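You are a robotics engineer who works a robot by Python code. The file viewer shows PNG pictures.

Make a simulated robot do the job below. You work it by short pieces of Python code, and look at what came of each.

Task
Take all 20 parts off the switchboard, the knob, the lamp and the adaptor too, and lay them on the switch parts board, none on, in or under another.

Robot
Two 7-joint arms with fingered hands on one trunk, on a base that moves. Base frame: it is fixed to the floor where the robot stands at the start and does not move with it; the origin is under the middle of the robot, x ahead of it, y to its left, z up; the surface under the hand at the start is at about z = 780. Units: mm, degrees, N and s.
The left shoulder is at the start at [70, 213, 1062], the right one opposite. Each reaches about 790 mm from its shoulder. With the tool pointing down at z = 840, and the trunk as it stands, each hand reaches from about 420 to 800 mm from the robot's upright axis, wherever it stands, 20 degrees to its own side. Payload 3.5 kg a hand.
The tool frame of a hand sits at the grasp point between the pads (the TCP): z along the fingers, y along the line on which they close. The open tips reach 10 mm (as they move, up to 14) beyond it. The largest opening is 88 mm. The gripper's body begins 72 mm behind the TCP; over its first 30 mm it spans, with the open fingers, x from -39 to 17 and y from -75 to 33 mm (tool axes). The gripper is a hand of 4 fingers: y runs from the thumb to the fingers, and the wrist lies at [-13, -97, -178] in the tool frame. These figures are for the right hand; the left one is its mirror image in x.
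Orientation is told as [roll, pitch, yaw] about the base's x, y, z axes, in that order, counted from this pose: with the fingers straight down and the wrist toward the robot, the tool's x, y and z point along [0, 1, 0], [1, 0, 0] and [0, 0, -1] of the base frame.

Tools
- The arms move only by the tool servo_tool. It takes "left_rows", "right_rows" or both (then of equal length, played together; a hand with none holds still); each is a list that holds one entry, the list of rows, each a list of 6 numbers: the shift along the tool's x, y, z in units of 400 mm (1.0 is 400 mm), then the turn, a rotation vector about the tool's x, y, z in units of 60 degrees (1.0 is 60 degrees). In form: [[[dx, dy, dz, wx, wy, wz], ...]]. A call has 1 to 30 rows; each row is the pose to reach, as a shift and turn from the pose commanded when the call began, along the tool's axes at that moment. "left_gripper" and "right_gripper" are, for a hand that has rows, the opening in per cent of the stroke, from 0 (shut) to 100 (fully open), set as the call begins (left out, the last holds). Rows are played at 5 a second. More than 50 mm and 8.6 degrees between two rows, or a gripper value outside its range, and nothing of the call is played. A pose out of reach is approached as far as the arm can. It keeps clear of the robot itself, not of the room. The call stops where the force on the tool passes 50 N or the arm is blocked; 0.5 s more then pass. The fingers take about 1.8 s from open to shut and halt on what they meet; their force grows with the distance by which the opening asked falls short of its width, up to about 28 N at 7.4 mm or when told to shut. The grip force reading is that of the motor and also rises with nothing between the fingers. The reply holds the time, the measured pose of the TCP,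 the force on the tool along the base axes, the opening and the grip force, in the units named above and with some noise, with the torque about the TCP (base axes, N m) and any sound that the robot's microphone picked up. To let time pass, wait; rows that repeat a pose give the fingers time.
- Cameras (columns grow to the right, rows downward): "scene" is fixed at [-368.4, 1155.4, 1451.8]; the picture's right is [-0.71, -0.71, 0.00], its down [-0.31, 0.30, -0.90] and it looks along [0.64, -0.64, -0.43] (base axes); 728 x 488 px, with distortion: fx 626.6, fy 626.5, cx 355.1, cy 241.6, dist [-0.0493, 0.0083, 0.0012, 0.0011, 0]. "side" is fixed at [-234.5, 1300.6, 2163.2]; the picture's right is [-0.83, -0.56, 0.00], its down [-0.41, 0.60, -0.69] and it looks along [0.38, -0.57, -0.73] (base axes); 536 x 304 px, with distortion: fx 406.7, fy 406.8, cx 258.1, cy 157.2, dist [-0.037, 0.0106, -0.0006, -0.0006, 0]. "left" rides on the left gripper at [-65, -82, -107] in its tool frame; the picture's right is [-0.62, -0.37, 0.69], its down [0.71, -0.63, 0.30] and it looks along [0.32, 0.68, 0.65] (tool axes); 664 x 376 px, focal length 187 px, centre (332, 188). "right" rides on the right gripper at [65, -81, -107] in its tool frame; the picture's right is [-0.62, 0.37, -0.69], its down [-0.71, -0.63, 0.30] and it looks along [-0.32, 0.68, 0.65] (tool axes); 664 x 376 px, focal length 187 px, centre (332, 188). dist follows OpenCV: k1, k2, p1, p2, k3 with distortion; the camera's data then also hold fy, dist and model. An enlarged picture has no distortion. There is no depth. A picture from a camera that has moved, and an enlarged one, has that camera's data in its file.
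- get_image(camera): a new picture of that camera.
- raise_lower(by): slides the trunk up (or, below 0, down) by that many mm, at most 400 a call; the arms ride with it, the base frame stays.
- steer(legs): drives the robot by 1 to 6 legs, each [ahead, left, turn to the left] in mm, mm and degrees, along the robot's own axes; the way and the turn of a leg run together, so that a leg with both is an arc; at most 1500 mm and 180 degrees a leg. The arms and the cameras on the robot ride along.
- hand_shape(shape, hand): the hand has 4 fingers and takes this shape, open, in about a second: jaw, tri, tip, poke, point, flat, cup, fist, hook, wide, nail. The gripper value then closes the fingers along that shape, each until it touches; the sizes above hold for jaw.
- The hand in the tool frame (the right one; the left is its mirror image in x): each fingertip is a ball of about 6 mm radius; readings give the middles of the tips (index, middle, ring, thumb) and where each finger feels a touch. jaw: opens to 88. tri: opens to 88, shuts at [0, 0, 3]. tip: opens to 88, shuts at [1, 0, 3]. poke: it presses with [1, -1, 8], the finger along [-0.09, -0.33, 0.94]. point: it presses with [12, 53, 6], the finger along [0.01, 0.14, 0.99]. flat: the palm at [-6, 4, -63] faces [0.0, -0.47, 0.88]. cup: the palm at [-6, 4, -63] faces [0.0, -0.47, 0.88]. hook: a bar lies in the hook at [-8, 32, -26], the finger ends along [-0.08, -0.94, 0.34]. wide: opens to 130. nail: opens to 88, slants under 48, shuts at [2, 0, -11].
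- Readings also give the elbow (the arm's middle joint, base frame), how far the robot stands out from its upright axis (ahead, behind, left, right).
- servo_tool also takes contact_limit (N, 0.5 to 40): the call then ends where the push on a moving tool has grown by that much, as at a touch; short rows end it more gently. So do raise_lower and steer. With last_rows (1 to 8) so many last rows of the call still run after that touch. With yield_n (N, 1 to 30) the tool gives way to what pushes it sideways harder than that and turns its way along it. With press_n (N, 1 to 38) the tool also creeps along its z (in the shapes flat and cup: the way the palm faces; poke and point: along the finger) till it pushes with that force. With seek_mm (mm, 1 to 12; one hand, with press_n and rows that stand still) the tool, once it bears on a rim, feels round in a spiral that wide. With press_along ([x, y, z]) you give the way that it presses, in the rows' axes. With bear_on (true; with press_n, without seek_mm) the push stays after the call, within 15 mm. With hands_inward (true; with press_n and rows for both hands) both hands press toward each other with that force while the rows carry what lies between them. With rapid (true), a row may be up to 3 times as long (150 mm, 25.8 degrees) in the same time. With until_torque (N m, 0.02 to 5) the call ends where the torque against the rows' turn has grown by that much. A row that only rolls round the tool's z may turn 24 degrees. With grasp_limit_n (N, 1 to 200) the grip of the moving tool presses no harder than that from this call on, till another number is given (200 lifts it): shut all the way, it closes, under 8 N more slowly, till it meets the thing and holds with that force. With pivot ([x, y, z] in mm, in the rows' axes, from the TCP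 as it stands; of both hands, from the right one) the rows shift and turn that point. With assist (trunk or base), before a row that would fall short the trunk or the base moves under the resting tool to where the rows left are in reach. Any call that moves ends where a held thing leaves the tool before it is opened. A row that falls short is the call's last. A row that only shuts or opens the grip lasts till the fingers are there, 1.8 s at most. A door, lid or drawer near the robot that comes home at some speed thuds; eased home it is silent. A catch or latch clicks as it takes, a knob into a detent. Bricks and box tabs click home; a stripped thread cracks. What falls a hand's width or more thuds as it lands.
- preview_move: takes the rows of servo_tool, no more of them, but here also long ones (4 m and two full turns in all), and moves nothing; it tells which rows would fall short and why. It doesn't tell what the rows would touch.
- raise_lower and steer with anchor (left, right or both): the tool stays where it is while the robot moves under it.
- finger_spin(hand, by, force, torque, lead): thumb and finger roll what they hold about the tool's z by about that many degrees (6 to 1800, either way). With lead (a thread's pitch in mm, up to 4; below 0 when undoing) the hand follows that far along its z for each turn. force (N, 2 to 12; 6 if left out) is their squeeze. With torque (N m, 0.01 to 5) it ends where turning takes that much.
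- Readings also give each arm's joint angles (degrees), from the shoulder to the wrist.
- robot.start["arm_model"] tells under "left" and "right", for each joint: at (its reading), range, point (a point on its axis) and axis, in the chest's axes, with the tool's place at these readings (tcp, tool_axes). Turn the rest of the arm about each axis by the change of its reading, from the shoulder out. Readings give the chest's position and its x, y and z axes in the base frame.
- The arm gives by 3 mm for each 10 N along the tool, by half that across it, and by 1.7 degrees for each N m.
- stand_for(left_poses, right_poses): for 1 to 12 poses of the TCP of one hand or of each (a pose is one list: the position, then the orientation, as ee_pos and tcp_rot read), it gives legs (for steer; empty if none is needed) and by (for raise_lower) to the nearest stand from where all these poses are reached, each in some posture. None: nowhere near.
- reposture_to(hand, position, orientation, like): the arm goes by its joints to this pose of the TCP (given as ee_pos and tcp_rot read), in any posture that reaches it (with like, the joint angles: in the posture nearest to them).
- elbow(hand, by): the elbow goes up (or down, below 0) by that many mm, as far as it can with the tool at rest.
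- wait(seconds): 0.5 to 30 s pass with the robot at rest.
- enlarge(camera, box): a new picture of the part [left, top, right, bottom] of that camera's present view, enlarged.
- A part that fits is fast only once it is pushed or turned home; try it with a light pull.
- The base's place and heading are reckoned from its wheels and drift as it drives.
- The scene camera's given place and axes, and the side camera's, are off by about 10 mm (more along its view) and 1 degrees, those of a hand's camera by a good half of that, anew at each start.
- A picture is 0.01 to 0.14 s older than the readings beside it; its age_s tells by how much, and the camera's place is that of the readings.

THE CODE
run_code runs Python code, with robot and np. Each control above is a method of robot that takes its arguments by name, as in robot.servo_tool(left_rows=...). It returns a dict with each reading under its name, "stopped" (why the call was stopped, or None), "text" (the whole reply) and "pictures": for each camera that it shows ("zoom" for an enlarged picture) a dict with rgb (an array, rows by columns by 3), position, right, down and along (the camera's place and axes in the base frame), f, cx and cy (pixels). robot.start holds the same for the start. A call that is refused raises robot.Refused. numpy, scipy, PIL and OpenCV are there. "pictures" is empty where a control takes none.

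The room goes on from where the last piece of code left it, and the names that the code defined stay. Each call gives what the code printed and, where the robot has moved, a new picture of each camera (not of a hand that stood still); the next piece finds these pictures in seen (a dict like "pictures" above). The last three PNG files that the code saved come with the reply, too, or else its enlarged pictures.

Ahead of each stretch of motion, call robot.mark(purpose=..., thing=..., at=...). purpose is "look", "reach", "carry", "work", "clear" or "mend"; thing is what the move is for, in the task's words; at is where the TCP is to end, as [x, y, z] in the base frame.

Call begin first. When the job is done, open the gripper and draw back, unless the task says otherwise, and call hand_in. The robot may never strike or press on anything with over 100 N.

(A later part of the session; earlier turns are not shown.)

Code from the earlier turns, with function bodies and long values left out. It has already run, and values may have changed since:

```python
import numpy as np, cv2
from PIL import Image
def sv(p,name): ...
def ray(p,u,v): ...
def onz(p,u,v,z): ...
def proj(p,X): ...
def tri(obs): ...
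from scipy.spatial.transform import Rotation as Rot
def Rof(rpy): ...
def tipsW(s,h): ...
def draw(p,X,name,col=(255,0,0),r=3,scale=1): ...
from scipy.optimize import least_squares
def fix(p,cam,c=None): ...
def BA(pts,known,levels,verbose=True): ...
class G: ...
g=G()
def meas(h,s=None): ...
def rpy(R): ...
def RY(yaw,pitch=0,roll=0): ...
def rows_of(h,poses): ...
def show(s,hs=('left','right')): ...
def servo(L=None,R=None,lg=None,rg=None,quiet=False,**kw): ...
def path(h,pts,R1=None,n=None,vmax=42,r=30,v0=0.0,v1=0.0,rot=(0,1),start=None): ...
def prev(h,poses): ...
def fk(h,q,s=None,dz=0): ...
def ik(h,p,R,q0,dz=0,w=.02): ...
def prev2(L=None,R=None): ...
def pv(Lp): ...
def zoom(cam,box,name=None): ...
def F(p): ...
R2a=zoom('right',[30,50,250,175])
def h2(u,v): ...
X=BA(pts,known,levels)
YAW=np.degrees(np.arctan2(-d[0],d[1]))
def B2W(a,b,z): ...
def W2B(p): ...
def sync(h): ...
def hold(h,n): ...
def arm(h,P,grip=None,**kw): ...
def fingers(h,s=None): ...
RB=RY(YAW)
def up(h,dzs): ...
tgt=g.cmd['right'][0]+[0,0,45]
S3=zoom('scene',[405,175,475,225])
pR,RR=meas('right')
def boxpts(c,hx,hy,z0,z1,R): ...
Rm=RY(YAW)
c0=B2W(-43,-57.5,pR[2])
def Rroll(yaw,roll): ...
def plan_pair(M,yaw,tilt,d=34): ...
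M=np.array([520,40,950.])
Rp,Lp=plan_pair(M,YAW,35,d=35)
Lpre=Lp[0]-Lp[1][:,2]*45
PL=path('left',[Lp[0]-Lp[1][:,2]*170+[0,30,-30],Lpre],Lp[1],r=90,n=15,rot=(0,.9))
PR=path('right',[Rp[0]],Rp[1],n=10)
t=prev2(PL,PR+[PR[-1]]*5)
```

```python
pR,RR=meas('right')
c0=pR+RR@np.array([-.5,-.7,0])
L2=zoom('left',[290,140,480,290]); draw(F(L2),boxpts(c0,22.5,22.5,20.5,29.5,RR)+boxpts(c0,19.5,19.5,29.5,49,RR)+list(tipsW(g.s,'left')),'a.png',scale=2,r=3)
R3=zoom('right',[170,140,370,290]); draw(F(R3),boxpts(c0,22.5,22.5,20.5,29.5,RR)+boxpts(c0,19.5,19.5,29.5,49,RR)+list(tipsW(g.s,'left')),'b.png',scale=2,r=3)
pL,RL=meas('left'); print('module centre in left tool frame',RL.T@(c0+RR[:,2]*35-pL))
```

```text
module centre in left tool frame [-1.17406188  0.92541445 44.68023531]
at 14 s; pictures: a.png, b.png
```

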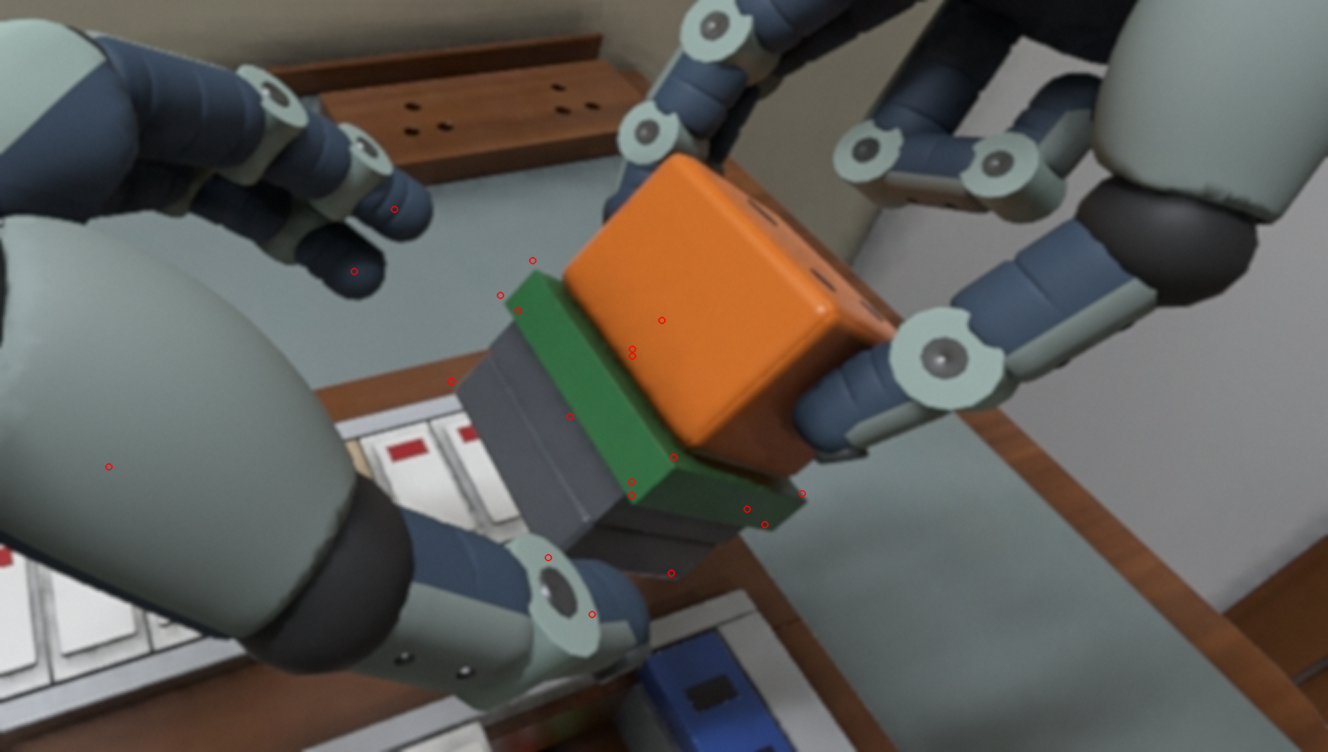

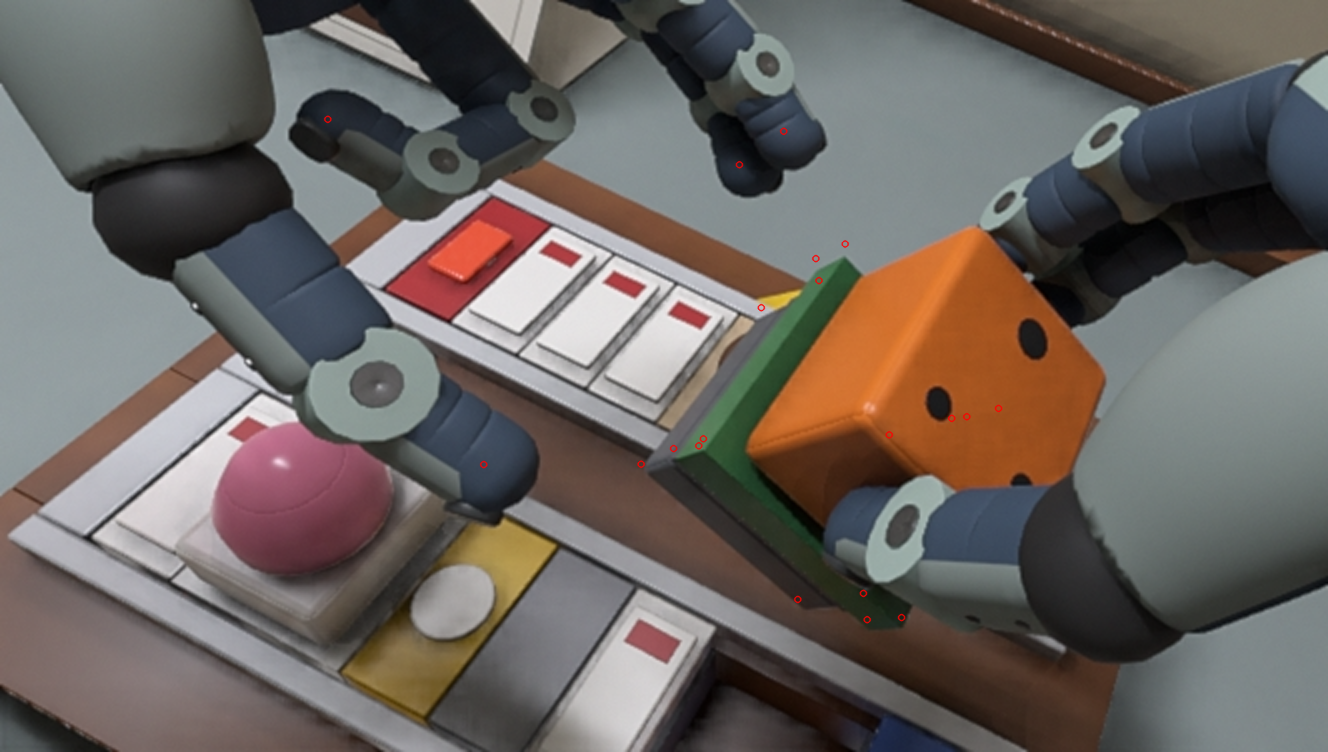

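```python
p,R=g.cmd['left']; tgt=p+R@np.array([-1.2,-0.5,45])
robot.mark(purpose='reach',thing='the green socket on the adaptor',at=tgt.round(1).tolist())
s=arm('left',path('left',[tgt],n=4),68)
s=arm('left',hold('left',1),0); fingers('left'); show(s,['right'])
```

```text
t 14.9 stopped None
  left [518.1, 39.8, 949.4] [-54.8, 0.0, 9.6] F [-0.7, -0.1, -0.6] T [-0.02, 0.0, -0.01] gap 56.9 gf 0.1
   right_touch [[6.0, 21.0, 2.6], [-8.6, 19.3, 2.6], None, [0.9, -21.6, 2.8]]
   left joints allow a turn about the tool's z of [200.0, -220.0]
t 16.2 stopped None
  left [517.9, 39.8, 949.9] [-54.7, 0.0, 9.7] F [1.0, 1.5, -0.1] T [0.01, -0.01, -0.01] gap 36.2 gf 22.3
   left_mean force [0.46, 0.26, -0.12]
   left_touch [[-6.9, 23.0, 4.0], [7.2, 20.7, 3.0], None, [0.1, -18.9, 1.8]]
   right_mean force [-0.59, -0.14, -0.83]
   right_touch [[7.1, 19.7, 2.7], [-7.0, 20.8, 3.0], None, [-1.1, -21.5, 1.8]]
   left joints allow a turn about the tool's z of [200.0, -220.0]
  tips [[-6.4, 26.0, 2.6], [7.1, 23.9, 3.1], [21.2, -5.8, -48.2], [-0.5, -23.4, 1.7]] B [-15.  -47.8 949.9] q [145.4, -8.7, -8.5, 122.8, -48.4, 29.6, 29.9]
t 16.2 stopped None
  right [524.2, 20.3, 980.2] [34.9, 0.2, 9.5] F [-0.5, -1.0, -0.9] T [-0.03, 0.04, -0.03] gap 29.7 gf 28.2
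   left_mean force [0.46, 0.26, -0.12]
   left_touch [[-6.9, 23.0, 4.0], [7.2, 20.7, 3.0], None, [0.1, -18.9, 1.8]]
   right_mean force [-0.59, -0.14, -0.83]
   right_touch [[7.1, 19.7, 2.7], [-7.0, 20.8, 3.0], None, [-1.1, -21.5, 1.8]]
   left joints allow a turn about the tool's z of [200.0, -220.0]
at 16 s; pictures: scene, left, side
```

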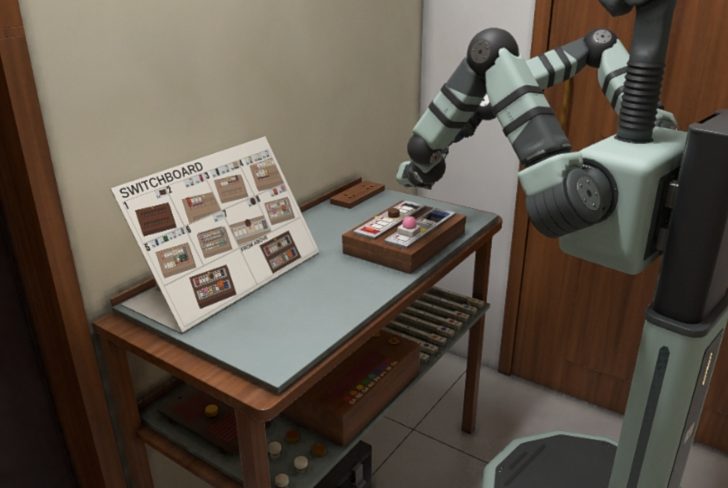

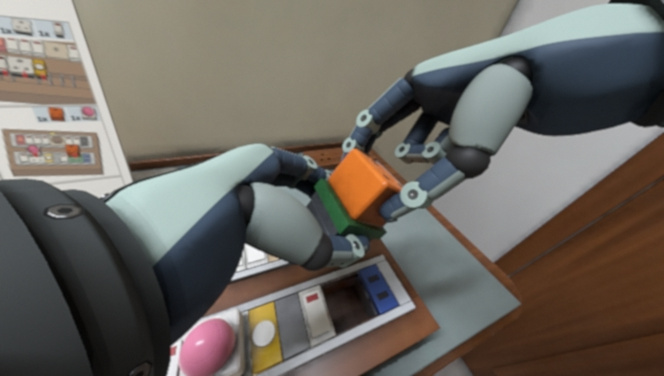

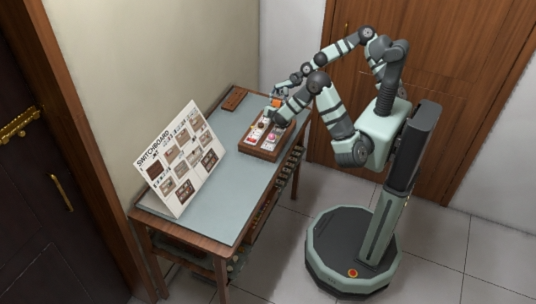

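```python
def along(h,v,ds):
    p,R=g.cmd[h]; return [(p+R@np.array(v,float)*d,R) for d in ds]
p,R=g.cmd['right']
robot.mark(purpose='work',thing='the adaptor',at=(p-R[:,2]*40).round(1).tolist())
s=arm('right',along('right',[0,0,-1],[2,4.5,7,9.5,12])); fingers('right'); show(s,['left']); fingers('left')
z=zoom('left',[290,120,480,290],'a.png')
```

```text
t 17.5 stopped None
  right [524.0, 16.2, 986.5] [35.1, 0.2, 9.6] F [-0.5, 4.1, -8.9] T [-0.05, -0.01, 0.01] gap 28.6 gf 28.4
   left_touch [[-8.4, 23.2, 4.8], [6.5, 20.0, 2.5], None, [-1.5, -18.9, 2.2]]
   right_touch [[6.6, 19.7, 2.5], [-6.2, 20.8, 3.7], None, [0.2, -21.9, 3.2]]
   right joints allow a turn about the tool's z of [90.0, -120.0]
  tips [[6.8, 22.7, 3.3], [-6.3, 23.8, 3.6], [-21.2, -4.1, -54.8], [-0.1, -25.3, 2.4]] B [-12.9 -72.1 986.5] q [135.9, 24.8, 48.7, 107.6, 18.6, -2.9, 2.8]
t 17.5 stopped None
  left [518.8, 37.1, 954.1] [-55.2, -0.2, 9.4] F [-0.4, -4.5, 7.7] T [-0.05, -0.01, -0.01] gap 31.6 gf 28.0
   left_touch [[-8.4, 23.2, 4.8], [6.5, 20.0, 2.5], None, [-1.5, -18.9, 2.2]]
   right_touch [[6.6, 19.7, 2.5], [-6.2, 20.8, 3.7], None, [0.2, -21.9, 3.2]]
   right joints allow a turn about the tool's z of [90.0, -120.0]
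  tips [[-8.0, 25.8, 3.0], [7.5, 24.0, 2.7], [21.2, -4.4, -55.2], [-2.6, -22.0, 2.8]] B [-14.6 -50.6 954.1] q [145.6, -8.6, -8.4, 122.7, -48.8, 29.6, 29.8]
at 18 s; pictures: scene, right, left, side, a.png
```

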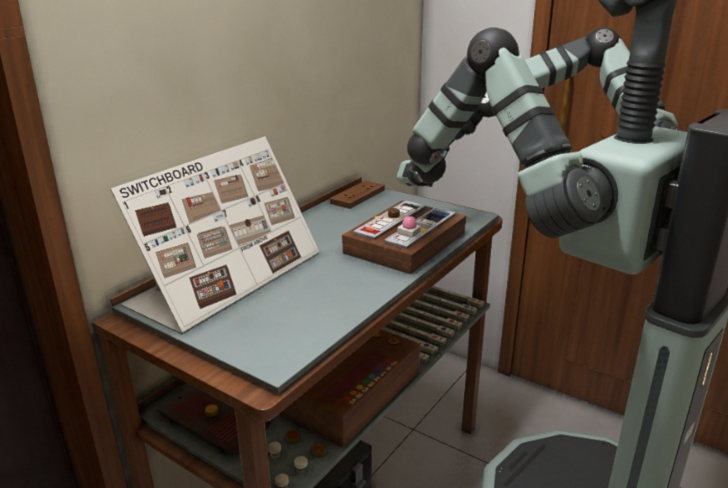

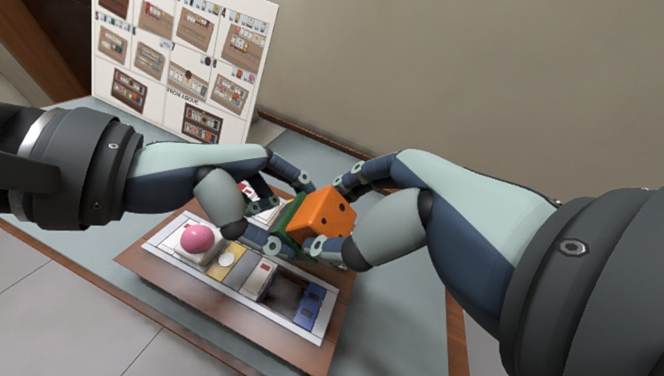

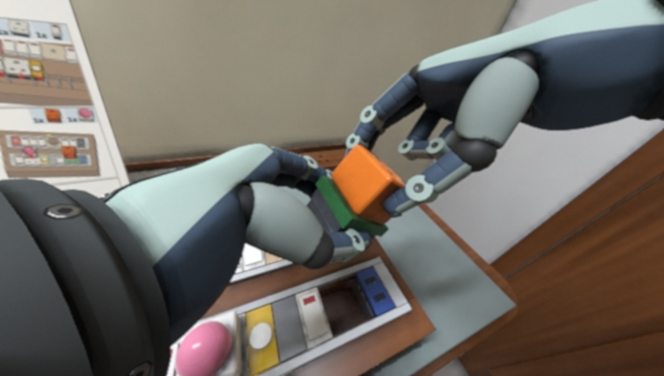

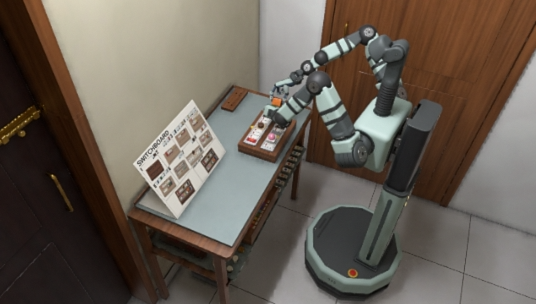

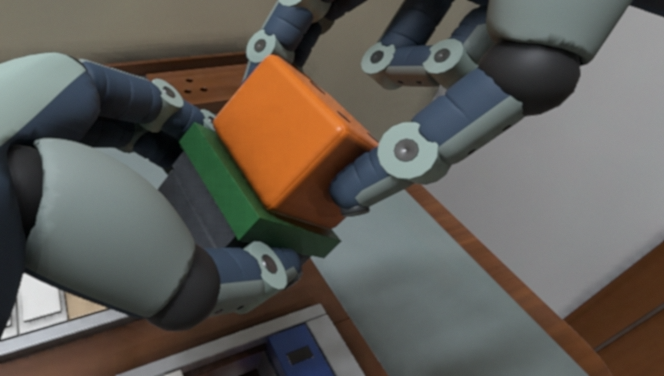

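```python
s=arm('right',along('right',[0,0,-1],[2.5,5,7.5,10])); fingers('right'); show(s,['left']); fingers('left')
z=zoom('left',[290,120,480,290],'a.png')
```

```text
t 18.9 stopped None
  right [526.0, 7.8, 998.7] [35.2, 0.1, 9.6] F [0.1, 0.2, -0.1] T [0.04, 0.06, 0.01] gap 29.7 gf 27.8
   left_touch [[-6.5, 22.0, 3.0], [6.7, 20.2, 2.9], None, [3.5, -19.1, 2.0]]
   right_touch [[7.1, 20.7, 2.7], [-7.2, 19.3, 3.0], None, [4.3, -21.4, 2.8]]
   right joints allow a turn about the tool's z of [90.0, -120.0]
   heard pop
  tips [[5.5, 22.2, 3.0], [-8.2, 22.6, 3.5], [-21.2, -4.1, -54.8], [4.1, -24.4, 3.3]] B [-12.4 -80.7 998.7] q [137.5, 26.0, 48.6, 107.2, 19.0, -4.8, 2.5]
t 18.9 stopped None
  left [516.8, 40.0, 949.7] [-54.8, 0.0, 9.6] F [0.6, 0.7, -0.9] T [0.01, 0.01, 0.0] gap 32.6 gf 19.5
   left_touch [[-6.5, 22.0, 3.0], [6.7, 20.2, 2.9], None, [3.5, -19.1, 2.0]]
   right_touch [[7.1, 20.7, 2.7], [-7.2, 19.3, 3.0], None, [4.3, -21.4, 2.8]]
   right joints allow a turn about the tool's z of [90.0, -120.0]
   heard pop
  tips [[-7.3, 26.3, 3.0], [7.5, 24.0, 2.7], [22.1, -2.6, -56.4], [2.9, -23.2, 2.0]] B [-16.1 -47.4 949.7] q [145.3, -8.5, -8.6, 122.8, -48.6, 29.6, 29.6]
at 19 s; pictures: scene, right, left, side, a.png
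```

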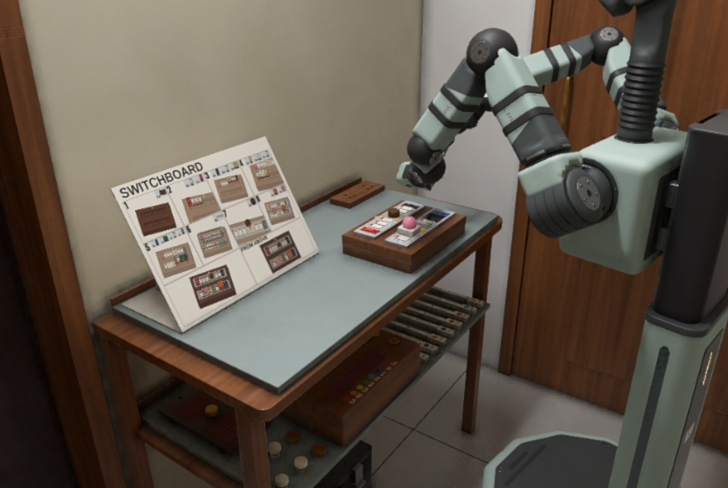

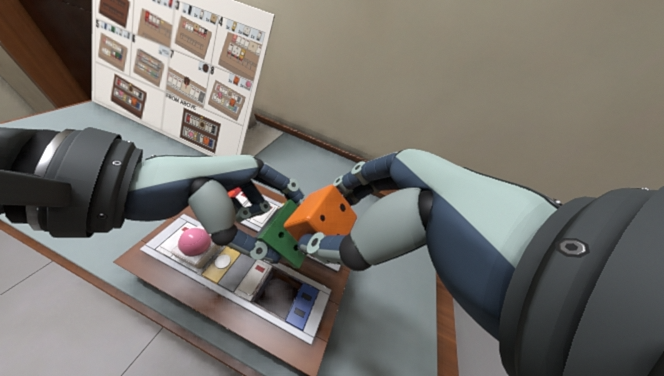

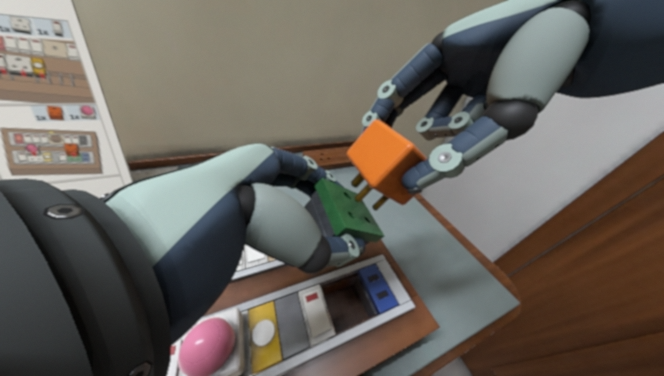

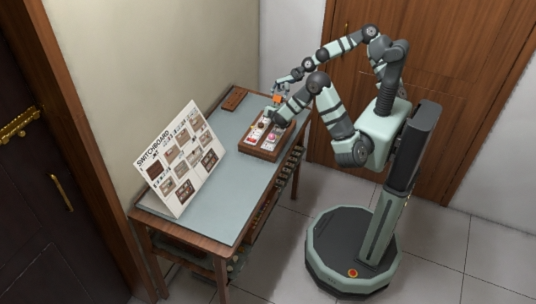

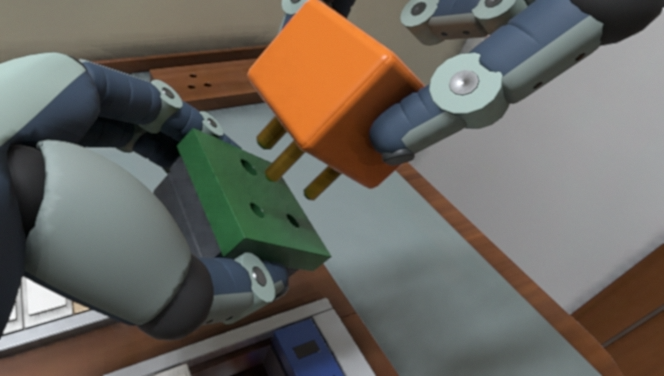

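```python
def big(p,name,scale=2):
    im=cv2.resize(np.asarray(p['rgb']).astype(np.uint8),None,fx=scale,fy=scale,interpolation=cv2.INTER_CUBIC); Image.fromarray(im).save(name)
L4=zoom('left',[295,112,450,255]); big(L4,'a.png')
R4=zoom('right',[245,172,375,278]); big(R4,'b.png')
```

```text
at 19 s; pictures: a.png, b.png
```

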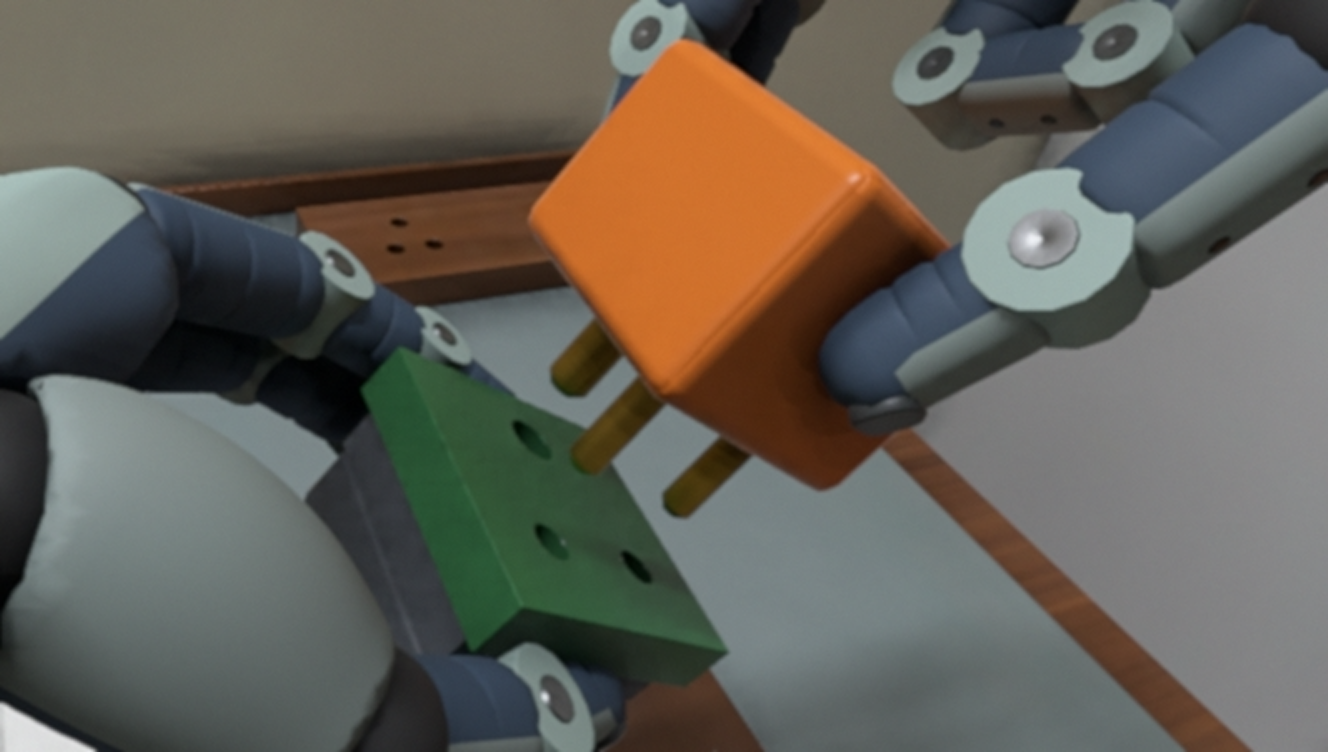

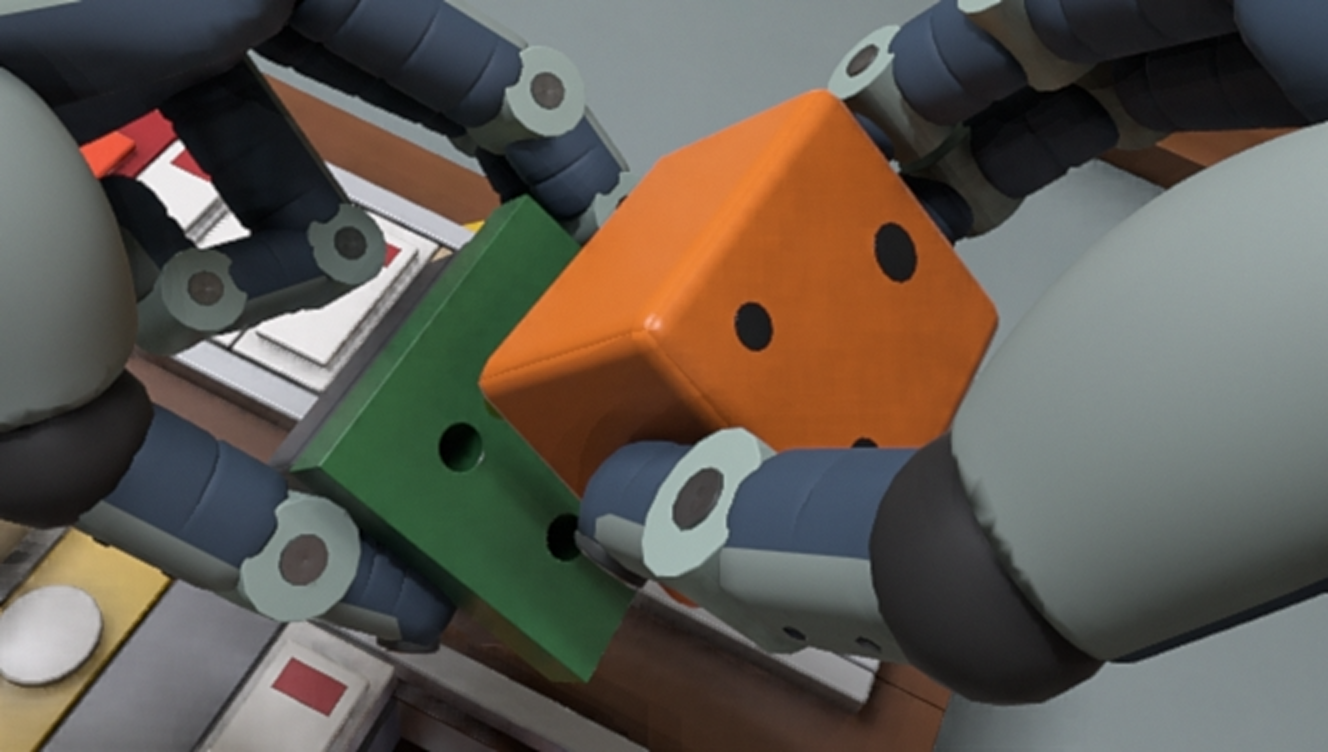

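```python
def fitpose(obs,p0,Rini,extra=(),model=None):
    """obs: (pic, point or callable(extra), uv in 2x picture)"""
    Fs={id(p):F(p) for p,_,_ in obs}
    def f(x):
        R=Rini@Rot.from_rotvec(np.radians(x[3:6])).as_matrix();r=[]
        for p,m,uv in obs:
            mm=np.array(m(x[6:]) if callable(m) else m,float)
            r+=list(proj(Fs[id(p)],p0+Rini@x[:3]+R@mm)[0]-h2(*uv))
        return np.array(r)
    s=least_squares(f,np.concatenate([np.zeros(6),extra]))
    print('fit',s.x.round(1),'rms',np.sqrt((s.fun**2).mean()).round(1))
    return s.x[:3],Rot.from_rotvec(np.radians(s.x[3:6])).as_matrix(),s.x[6:]
pR,RR=meas('right'); pL,RL=meas('left')
hx,hy,z0,z1=17.5,20,-12.2,18.5
obs=[(L4,(hx,hy,z0),(682,36)),(L4,(hx,-hy,z0),(866,168)),(L4,(hx,hy,z1),(526,216)),(L4,(hx,-hy,z1),(667,402)),(L4,(-hx,-hy,z1),(824,494)),
(L4,lambda e:(0,11.9,e[0]),(568,380)),(L4,lambda e:(9.6,-10,e[1]),(587,459)),(L4,lambda e:(-9.6,-10,e[2]),(677,503))]
tA,RA,e=fitpose(obs,pR,RR,(35,35,35))
obs2=[(R4,(hx,hy,z0),(826,86)),(R4,(hx,-hy,z0),(650,325)),(R4,(-hx,hy,z0),(1002,315)),(R4,(hx,-hy,z1),(476,383)),(R4,(hx,hy,z1),(661,154)),(R4,(0,11.9,-12.6),(895,252)),(R4,(9.6,-10,-12.6),(753,326))]
tA2,RA2,_=fitpose(obs2,pR,RR)
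# module in the left hand; module axes: as the right tool's (z into the body), origin 14.5 below its face
Rm0=RL@Rot.from_euler('y',90,degrees=True).as_matrix(); print(np.degrees(Rot.from_matrix(Rm0.T@RR).as_rotvec()))
a=22.4
obs=[(L4,(a,a,-14.5),(401,347)),(L4,(a,-a,-14.5),(522,608)),(L4,(-a,-a,-14.5),(729,653)),(L4,(a,a,-5.5),(362,387)),(L4,(a,-a,-5.5),(469,651)),(L4,(19,19,14),(305,497))]
tM,RM,_=fitpose(obs,pL,Rm0)
tM2,RM2,_=fitpose([(R4,(a,a,-14.5),(526,195)),(R4,(a,-a,-14.5),(321,468)),(R4,(-a,-a,-14.5),(586,681))]+obs,pL,Rm0)
```

```text
fit [ 1.9 -1.2  2.  -0.2 -1.4  5.4 33.1 33.2 33.6] rms 1.9
fit [-0.4  1.1  3.4 -0.6  0.8  4.7] rms 1.9
[8.17144898e-02 2.10113280e-14 5.76432316e-02]
fit [ 1.4  0.4  0.9 -3.9 -0.3 -0.5] rms 0.7
fit [-2.   3.4  2.6 -4.4 -0.6 -1.4] rms 1.9
at 19 s; pictures: none, as the robot has not moved
```

```python
ZS=800.
pr,Rr=g.cmd['right']; pl,Rl=g.cmd['left']
tR=B2W(-62,-250,ZS+38+9); tL=B2W(-66,330,ZS+21+9)
PR=path('right',[pr-Rr[:,2]*15+[0,-25,0],B2W(-55,-245,935),tR],RY(YAW-5),r=[15,70],n=16,rot=(.08,.85))
PL=path('left',[B2W(-25,70,955),B2W(-62,320,925),tL],Rroll(YAW,-10),r=[40,90],n=16,rot=(.08,.85))
t=prev2(PL,PR); print(t.split('\n')[0])
if t.startswith('every'):
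    robot.mark(purpose='carry',thing='the adaptor and the green socket',at=(tR-[0,0,9]).round(1).tolist())
    s=servo(L=PL,R=PR); fingers('left'); fingers('right')
    zoom('right',[220,130,420,300],'a.png');zoom('scene',[270,220,390,330],'b.png')
```

```text
every row is in reach
t 23.3 stopped None
  left [404.8, 403.9, 831.2] [-10.2, -0.1, 9.3] F [0.4, -0.7, 0.1] T [-0.03, 0.03, 0.01] gap 32.7 gf 19.3
  right [505.5, -166.2, 846.5] [0.2, 0.1, 4.6] F [-0.1, 0.3, 0.8] T [0.01, 0.0, -0.02] gap 28.2 gf 27.6
   left_touch [[-7.4, 22.5, 3.4], [7.9, 20.6, 3.8], None, [-0.5, -18.6, 2.3]]
   right_touch [[7.3, 19.9, 2.5], [-7.1, 20.1, 3.2], None, [0.5, -21.5, 2.6]]
   left joints allow a turn about the tool's z of [200.0, -250.0]
   right joints allow a turn about the tool's z of [130.0, -210.0]
  tips [[-7.3, 26.3, 3.0], [7.1, 23.3, 2.5], [22.1, -2.6, -56.4], [-0.5, -23.2, 2.0]] B [-65.5 330.1 831.2] q [140.7, 19.4, -50.3, 124.2, -48.0, 10.7, -31.2]
  tips [[6.7, 23.6, 2.8], [-6.3, 23.4, 3.0], [-21.2, -4.1, -54.8], [0.5, -24.9, 2.2]] B [ -61.7 -248.8  846.5] q [136.7, 24.7, 29.3, 120.4, 31.4, 16.2, -12.5]
at 23 s; pictures: scene, right, left, side, a.png, b.png
```

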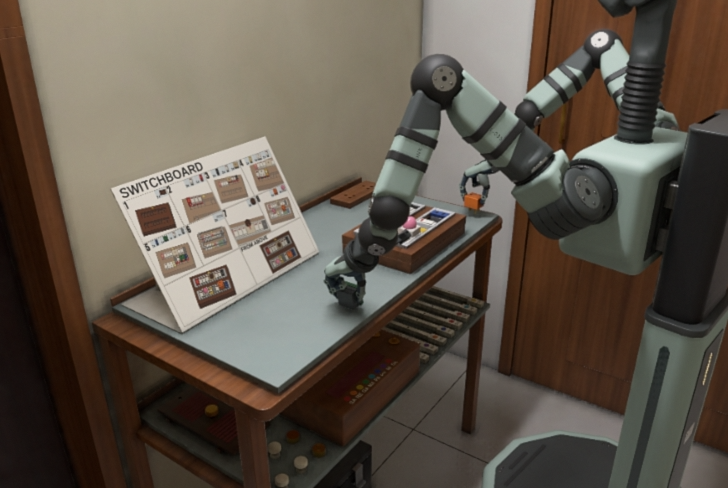

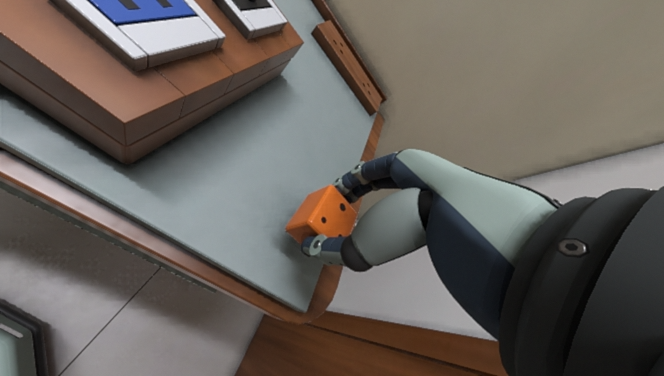

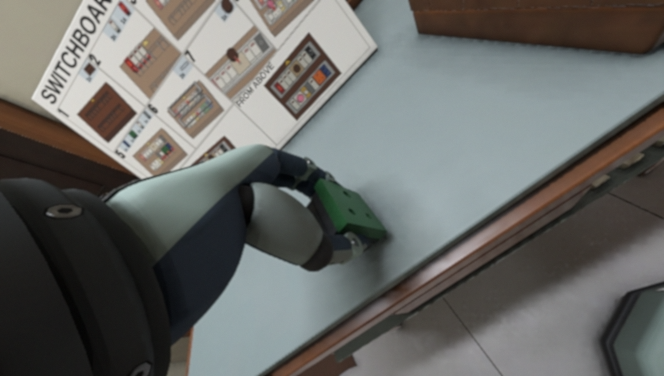

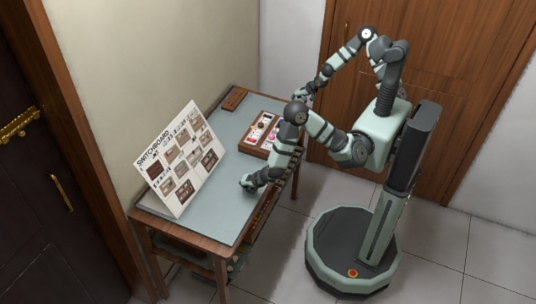

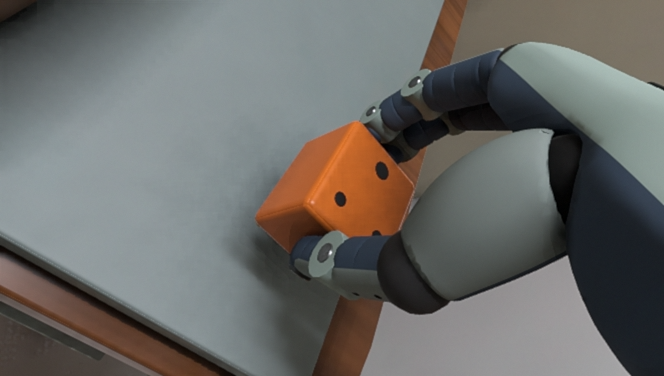

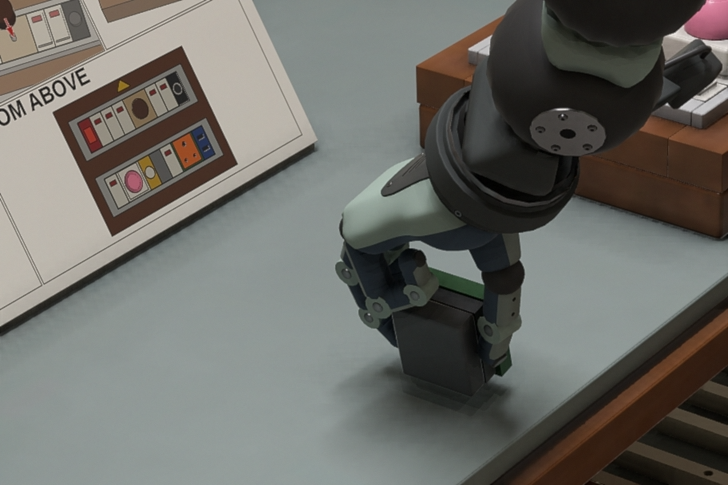

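```python
Pr=F(g.s['pictures']['right']); Pl=F(g.s['pictures']['left'])
for uv in [(307,312),(0,140),(368,142),(316,36),(372,113)]: print('R',uv,W2B(onz(Pr,*uv,ZS)).round())
for uv in [(378,49),(284,146),(660,97),(282,376)]: print('L',uv,W2B(onz(Pl,*uv,ZS)).round())
robot.mark(purpose='carry',thing='the adaptor',at=(tR-[0,0,9]).round(1).tolist())
s=arm('right',up('right',[-3,-6,-8,-10,-12,-14,-16]),contact_limit=2); fingers('right'); print(s['text'][:200])
robot.mark(purpose='carry',thing='the green socket',at=(tL-[0,0,9]).round(1).tolist())
s=arm('left',up('left',[-3,-6,-8,-10,-12,-14,-16]),contact_limit=2); fingers('left')
zoom('scene',[445,180,505,225],'a.png');zoom('scene',[315,265,385,320],'b.png')
```

```text
Traceback (most recent call last):
  File "code26", line 2, in <module>
    Pr=F(g.s['pictures']['right']); Pl=F(g.s['pictures']['left'])
         ~~~~~~~~~~~~~~~^^^^^^^^^
KeyError: 'right'
at 23 s; pictures: none, as the robot has not moved
```

```python
print(g.s['pictures'].keys(), seen.keys())
def pic(cam):
    p=robot.get_image(camera=cam)['pictures'][cam]; p['cam']=cam; return p
PrA=dict(seen['right'],cam='right'); PlA=dict(seen['left'],cam='left')
Pr=F(PrA); Pl=F(PlA)
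for uv in [(307,312),(0,140),(368,142),(316,36),(372,113)]: print('R',uv,W2B(onz(Pr,*uv,ZS)).round())
for uv in [(378,49),(284,146),(660,97),(282,376)]: print('L',uv,W2B(onz(Pl,*uv,ZS)).round())
ed=W2B(onz(Pr,307,312,ZS))
if ed[1]<-280 and ed[0]<-95:
    robot.mark(purpose='carry',thing='the adaptor',at=(tR-[0,0,9]).round(1).tolist())
    s=arm('right',up('right',[-3,-6,-8,-10,-12,-14,-16]),contact_limit=2); fingers('right')
    robot.mark(purpose='carry',thing='the green socket',at=(tL-[0,0,9]).round(1).tolist())
    s=arm('left',up('left',[-3,-6,-8,-10,-12,-14,-16]),contact_limit=2); fingers('left')
    zoom('scene',[445,180,505,225],'a.png');zoom('scene',[315,265,385,320],'b.png')
```

```text
dict_keys([]) dict_keys(['scene', 'right', 'left', 'side'])
R (307, 312) [-114. -298.  800.]
R (0, 140) [-114. -100.  800.]
R (368, 142) [ 162. -299.  800.]
R (316, 36) [ 249. -114.  800.]
R (372, 113) [ 255. -284.  800.]
L (378, 49) [141. 166. 800.]
L (284, 146) [142. 369. 800.]
L (660, 97) [-115.  158.  800.]
L (282, 376) [-124.  451.  800.]
t 25.4 stopped stopped in row 7 (right hand): the force on the tool changed by as much as was asked; the commanded pose now lies on the row's line, as far along as the tool got
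  right [505.8, -166.0, 836.0] [0.2, 0.1, 4.6] F [-0.3, 0.4, 0.4] T [0.04, -0.03, 0.0] gap 28.2 gf 27.9
   left_touch [[-7.3, 22.8, 3.4], [8.3, 19.9, 2.6], None, [-0.5, -19.1, 2.7]]
   right_touch [[7.2, 19.4, 3.0], [-6.3, 20.0, 2.8], None, [1.7, -21.8, 2.7]]
   right joints allow a turn about the tool's z of [130.0, -210.0]
   stopped in row 7 (right hand) the force on the tool changed by as much as was asked; the commanded pose now lies on the row's line, as far along as the tool got
  tips [[6.7, 23.6, 2.8], [-6.3, 23.4, 3.0], [-21.2, -4.1, -54.8], [0.5, -24.9, 2.2]] B [ -61.4 -248.7  836. ] q [134.5, 24.2, 28.9, 119.8, 30.5, 17.9, -12.7]
t 27.0 stopped stopped in row 5 (left hand): the force on the tool changed by as much as was asked; the commanded pose now lies on the row's line, as far along as the tool got
  left [404.9, 404.3, 821.4] [-10.2, -0.1, 9.3] F [-0.3, -1.1, 0.4] T [0.01, 0.02, 0.0] gap 33.5 gf 21.0
   left_touch [[-6.2, 23.1, 2.6], [8.2, 20.3, 2.8], None, [0.6, -19.0, 2.1]]
   right_touch [[9.5, 20.1, 3.6], [-6.7, 20.8, 2.9], None, [0.4, -21.5, 3.0]]
   left joints allow a turn about the tool's z of [200.0, -250.0]
   stopped in row 5 (left hand) the force on the tool changed by as much as was asked; the commanded pose now lies on the row's line, as far along as the tool got
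  tips [[-7.3, 26.3, 3.0], [7.1, 23.3, 2.5], [22.1, -2.6, -56.4], [0.7, -23.6, 1.9]] B [-65.3 330.5 821.4] q [139.3, 20.4, -49.4, 123.7, -47.8, 11.8, -31.6]
at 27 s; pictures: scene, right, left, side, a.png, b.png
```

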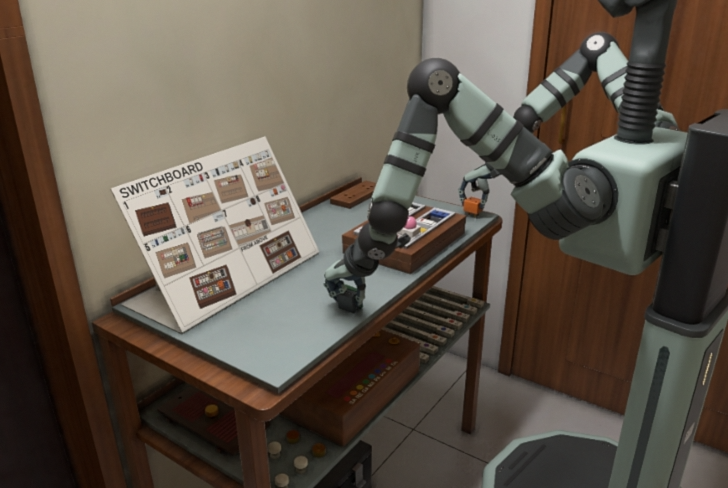

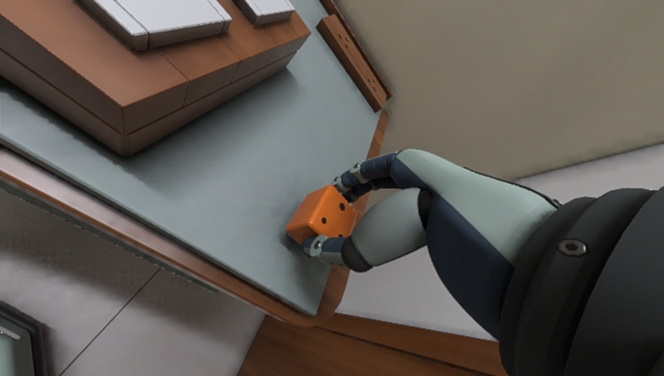

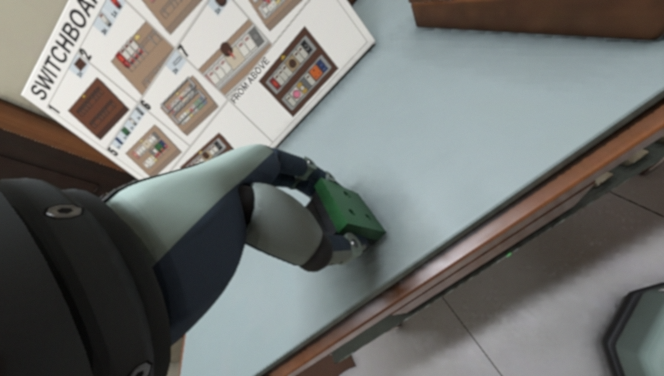

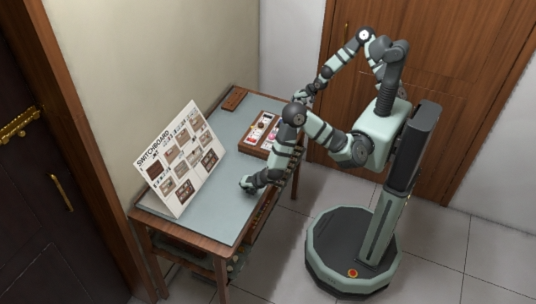

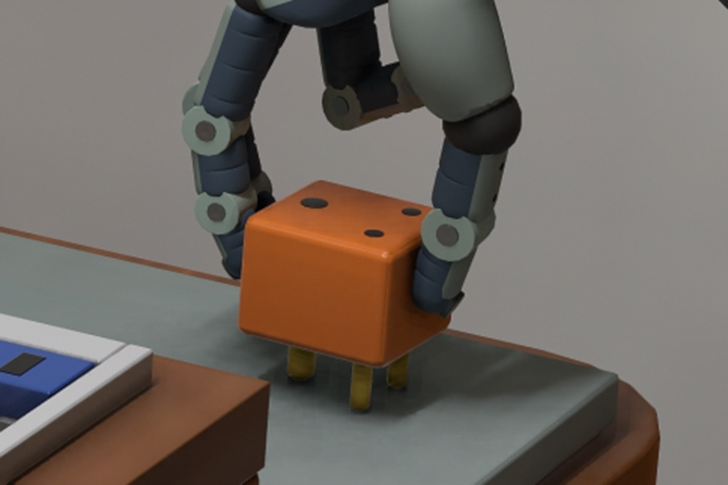

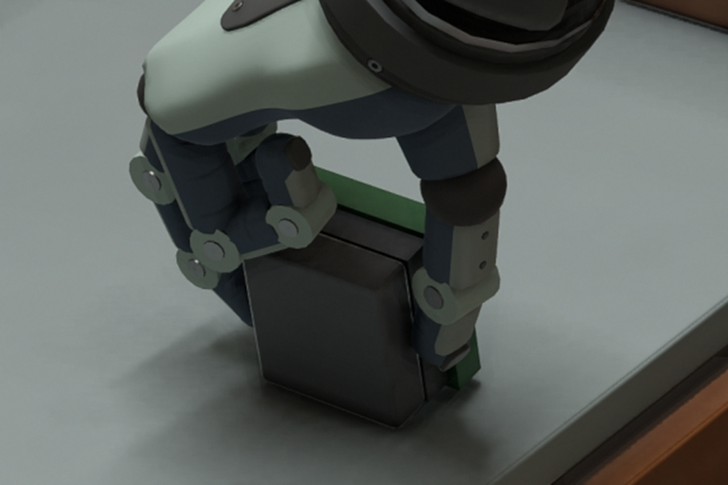

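```python
robot.mark(purpose='clear',thing='the adaptor and the green socket',at=(g.cmd['right'][0]+[0,0,70]).round(1).tolist())
s=servo(L=hold('left',1),R=hold('right',1),lg=68,rg=68)
pr=g.cmd['right'][0]; pl=g.cmd['left'][0]
tgt=B2W(-43,57.5,930)
PR=path('right',[pr+[0,0,105],tgt+[0,0,10],tgt],RB,r=[55,10],n=14,rot=(.2,.8))
PL=path('left',[pl+[0,0,70],B2W(-35,290,945)],Rroll(YAW,-30),r=30,n=12,rot=(.3,1))
t=prev2(PL+[PL[-1]]*2,PR); print(t.split('\n')[0])
if t.startswith('every'):
    robot.mark(purpose='reach',thing='the lamp',at=B2W(-43,57.5,871).round(1).tolist())
    s=servo(L=PL,R=PR); fingers('left'); fingers('right')
    R5=zoom('right',[220,140,400,290]); big(R5,'a.png')
```

```text
t 28.7 stopped None
  left [404.8, 404.2, 821.3] [-10.2, -0.1, 9.3] F [0.3, 0.3, 0.0] T [0.0, 0.0, -0.03] gap 59.8 gf 0.0
  right [505.9, -166.0, 836.1] [0.2, 0.0, 4.6] F [-0.6, 0.2, -0.5] T [-0.01, -0.02, 0.01] gap 61.8 gf 0.1
   left_mean force [-0.16, 0.05, 0.0]
   right_mean force [-0.11, 0.08, -0.07]
   left joints allow a turn about the tool's z of [200.0, -250.0]
   right joints allow a turn about the tool's z of [130.0, -210.0]
every row is in reach
t 32.4 stopped None
  left [442.0, 369.5, 944.3] [-29.8, -0.1, 9.4] F [0.3, -1.0, 0.1] T [0.02, -0.01, 0.0] gap 59.8 gf 0.1
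  right [472.4, 138.0, 928.1] [0.1, 0.2, 9.7] F [0.1, 0.1, 0.2] T [0.0, 0.01, -0.04] gap 61.2 gf 0.1
   left joints allow a turn about the tool's z of [90.0, -260.0]
   right joints allow a turn about the tool's z of [0.0, -140.0]
  tips [[-8.3, 35.7, 3.5], [7.9, 36.2, 3.7], [21.3, -5.8, -47.6], [0.1, -36.9, 2.3]] B [-34.6 289.9 944.3] q [155.5, 18.6, -51.4, 116.3, -54.3, -11.2, -10.1]
  tips [[8.1, 36.0, 3.9], [-6.9, 36.0, 4.7], [-21.0, -6.1, -47.0], [0.2, -37.0, 2.7]] B [-43.4  56.6 928.1] q [133.2, -16.4, 65.2, 87.4, 57.8, -5.9, 7.2]
at 32 s; pictures: scene, right, left, side, a.png
```

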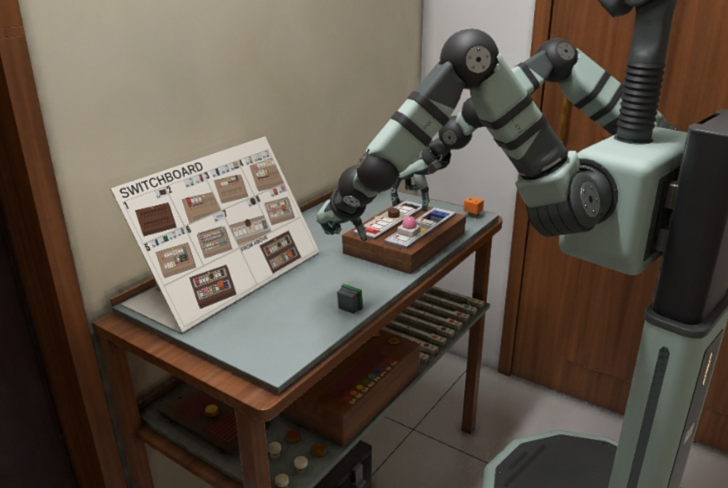

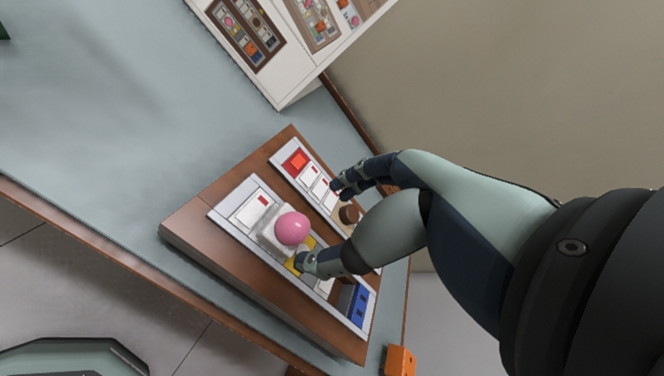

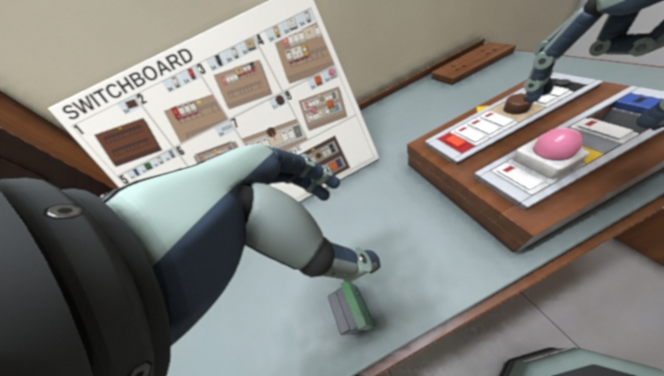

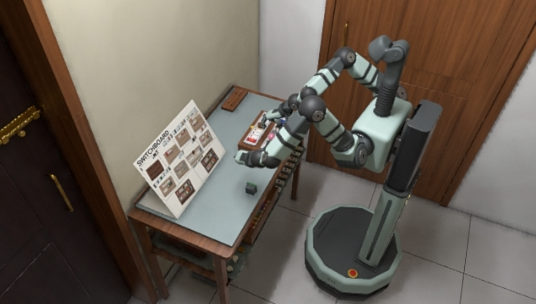

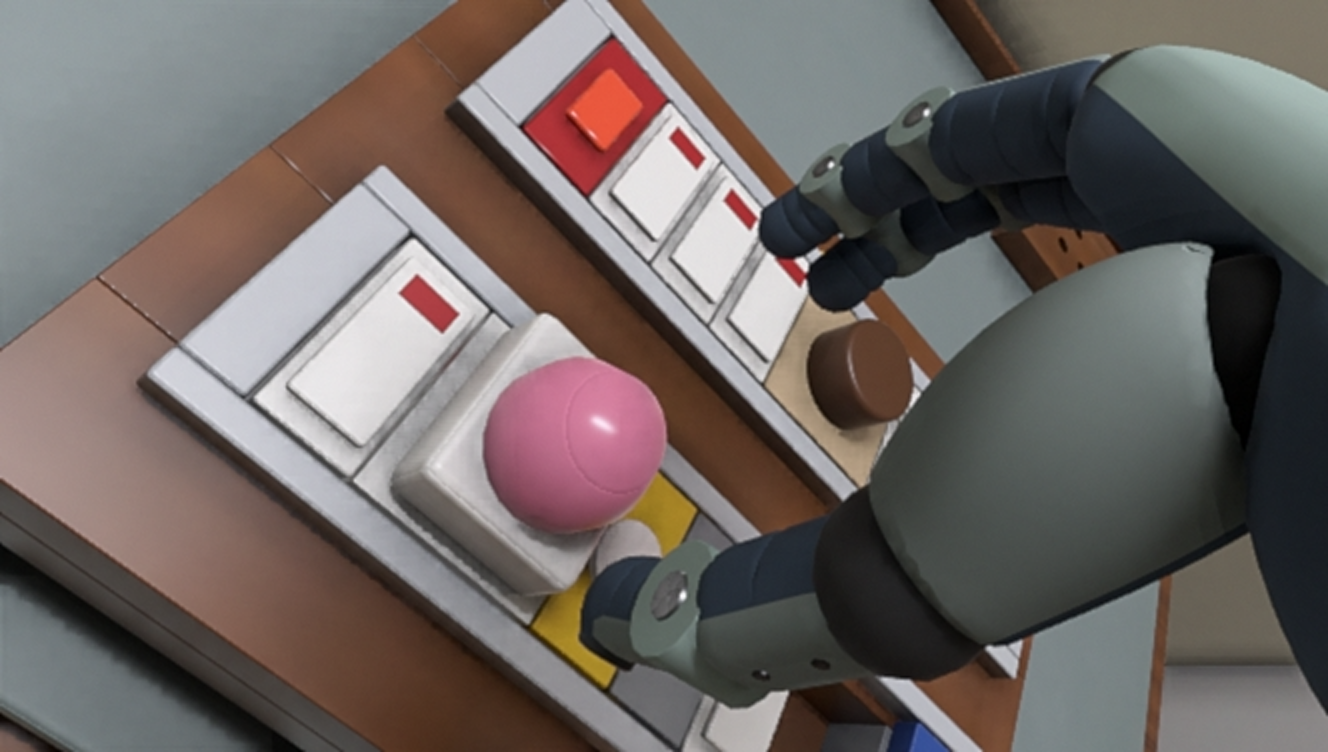

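```python
L5=zoom('left',[400,70,640,255]); draw(F(L5),list(X.values()),'a.png',scale=2,r=3)
for nm,uv in (('fr2 far-left',(382,165)),('fr2 near-left',(146,375)),('fr1 near-left',(457,98))): print(nm,W2B(onz(F(R5),*h2(*uv),857)).round(1))
print('lamp', [W2B(tri([(F(R5),*h2(*a)),(F(R2a),*h2(*b))])[0]).round(1) for a,b in (((545,312),(910,412)),((424,470),(605,537)),((562,590),(903,745)))])
print(W2B(onz(F(R5),*h2(389,488),858)))
```

```text
fr2 far-left [-14.1 118.3 857. ]
fr2 near-left [-73.4 118.1 857. ]
fr1 near-left [ 11.9 118.5 857. ]
lamp [array([-21.4,  76. , 872.2]), array([-61.6,  75.9, 873.1]), array([-59.5,  39.7, 871.5])]
[-62.97137477  74.89488084 858.        ]
at 32 s; pictures: a.png
```

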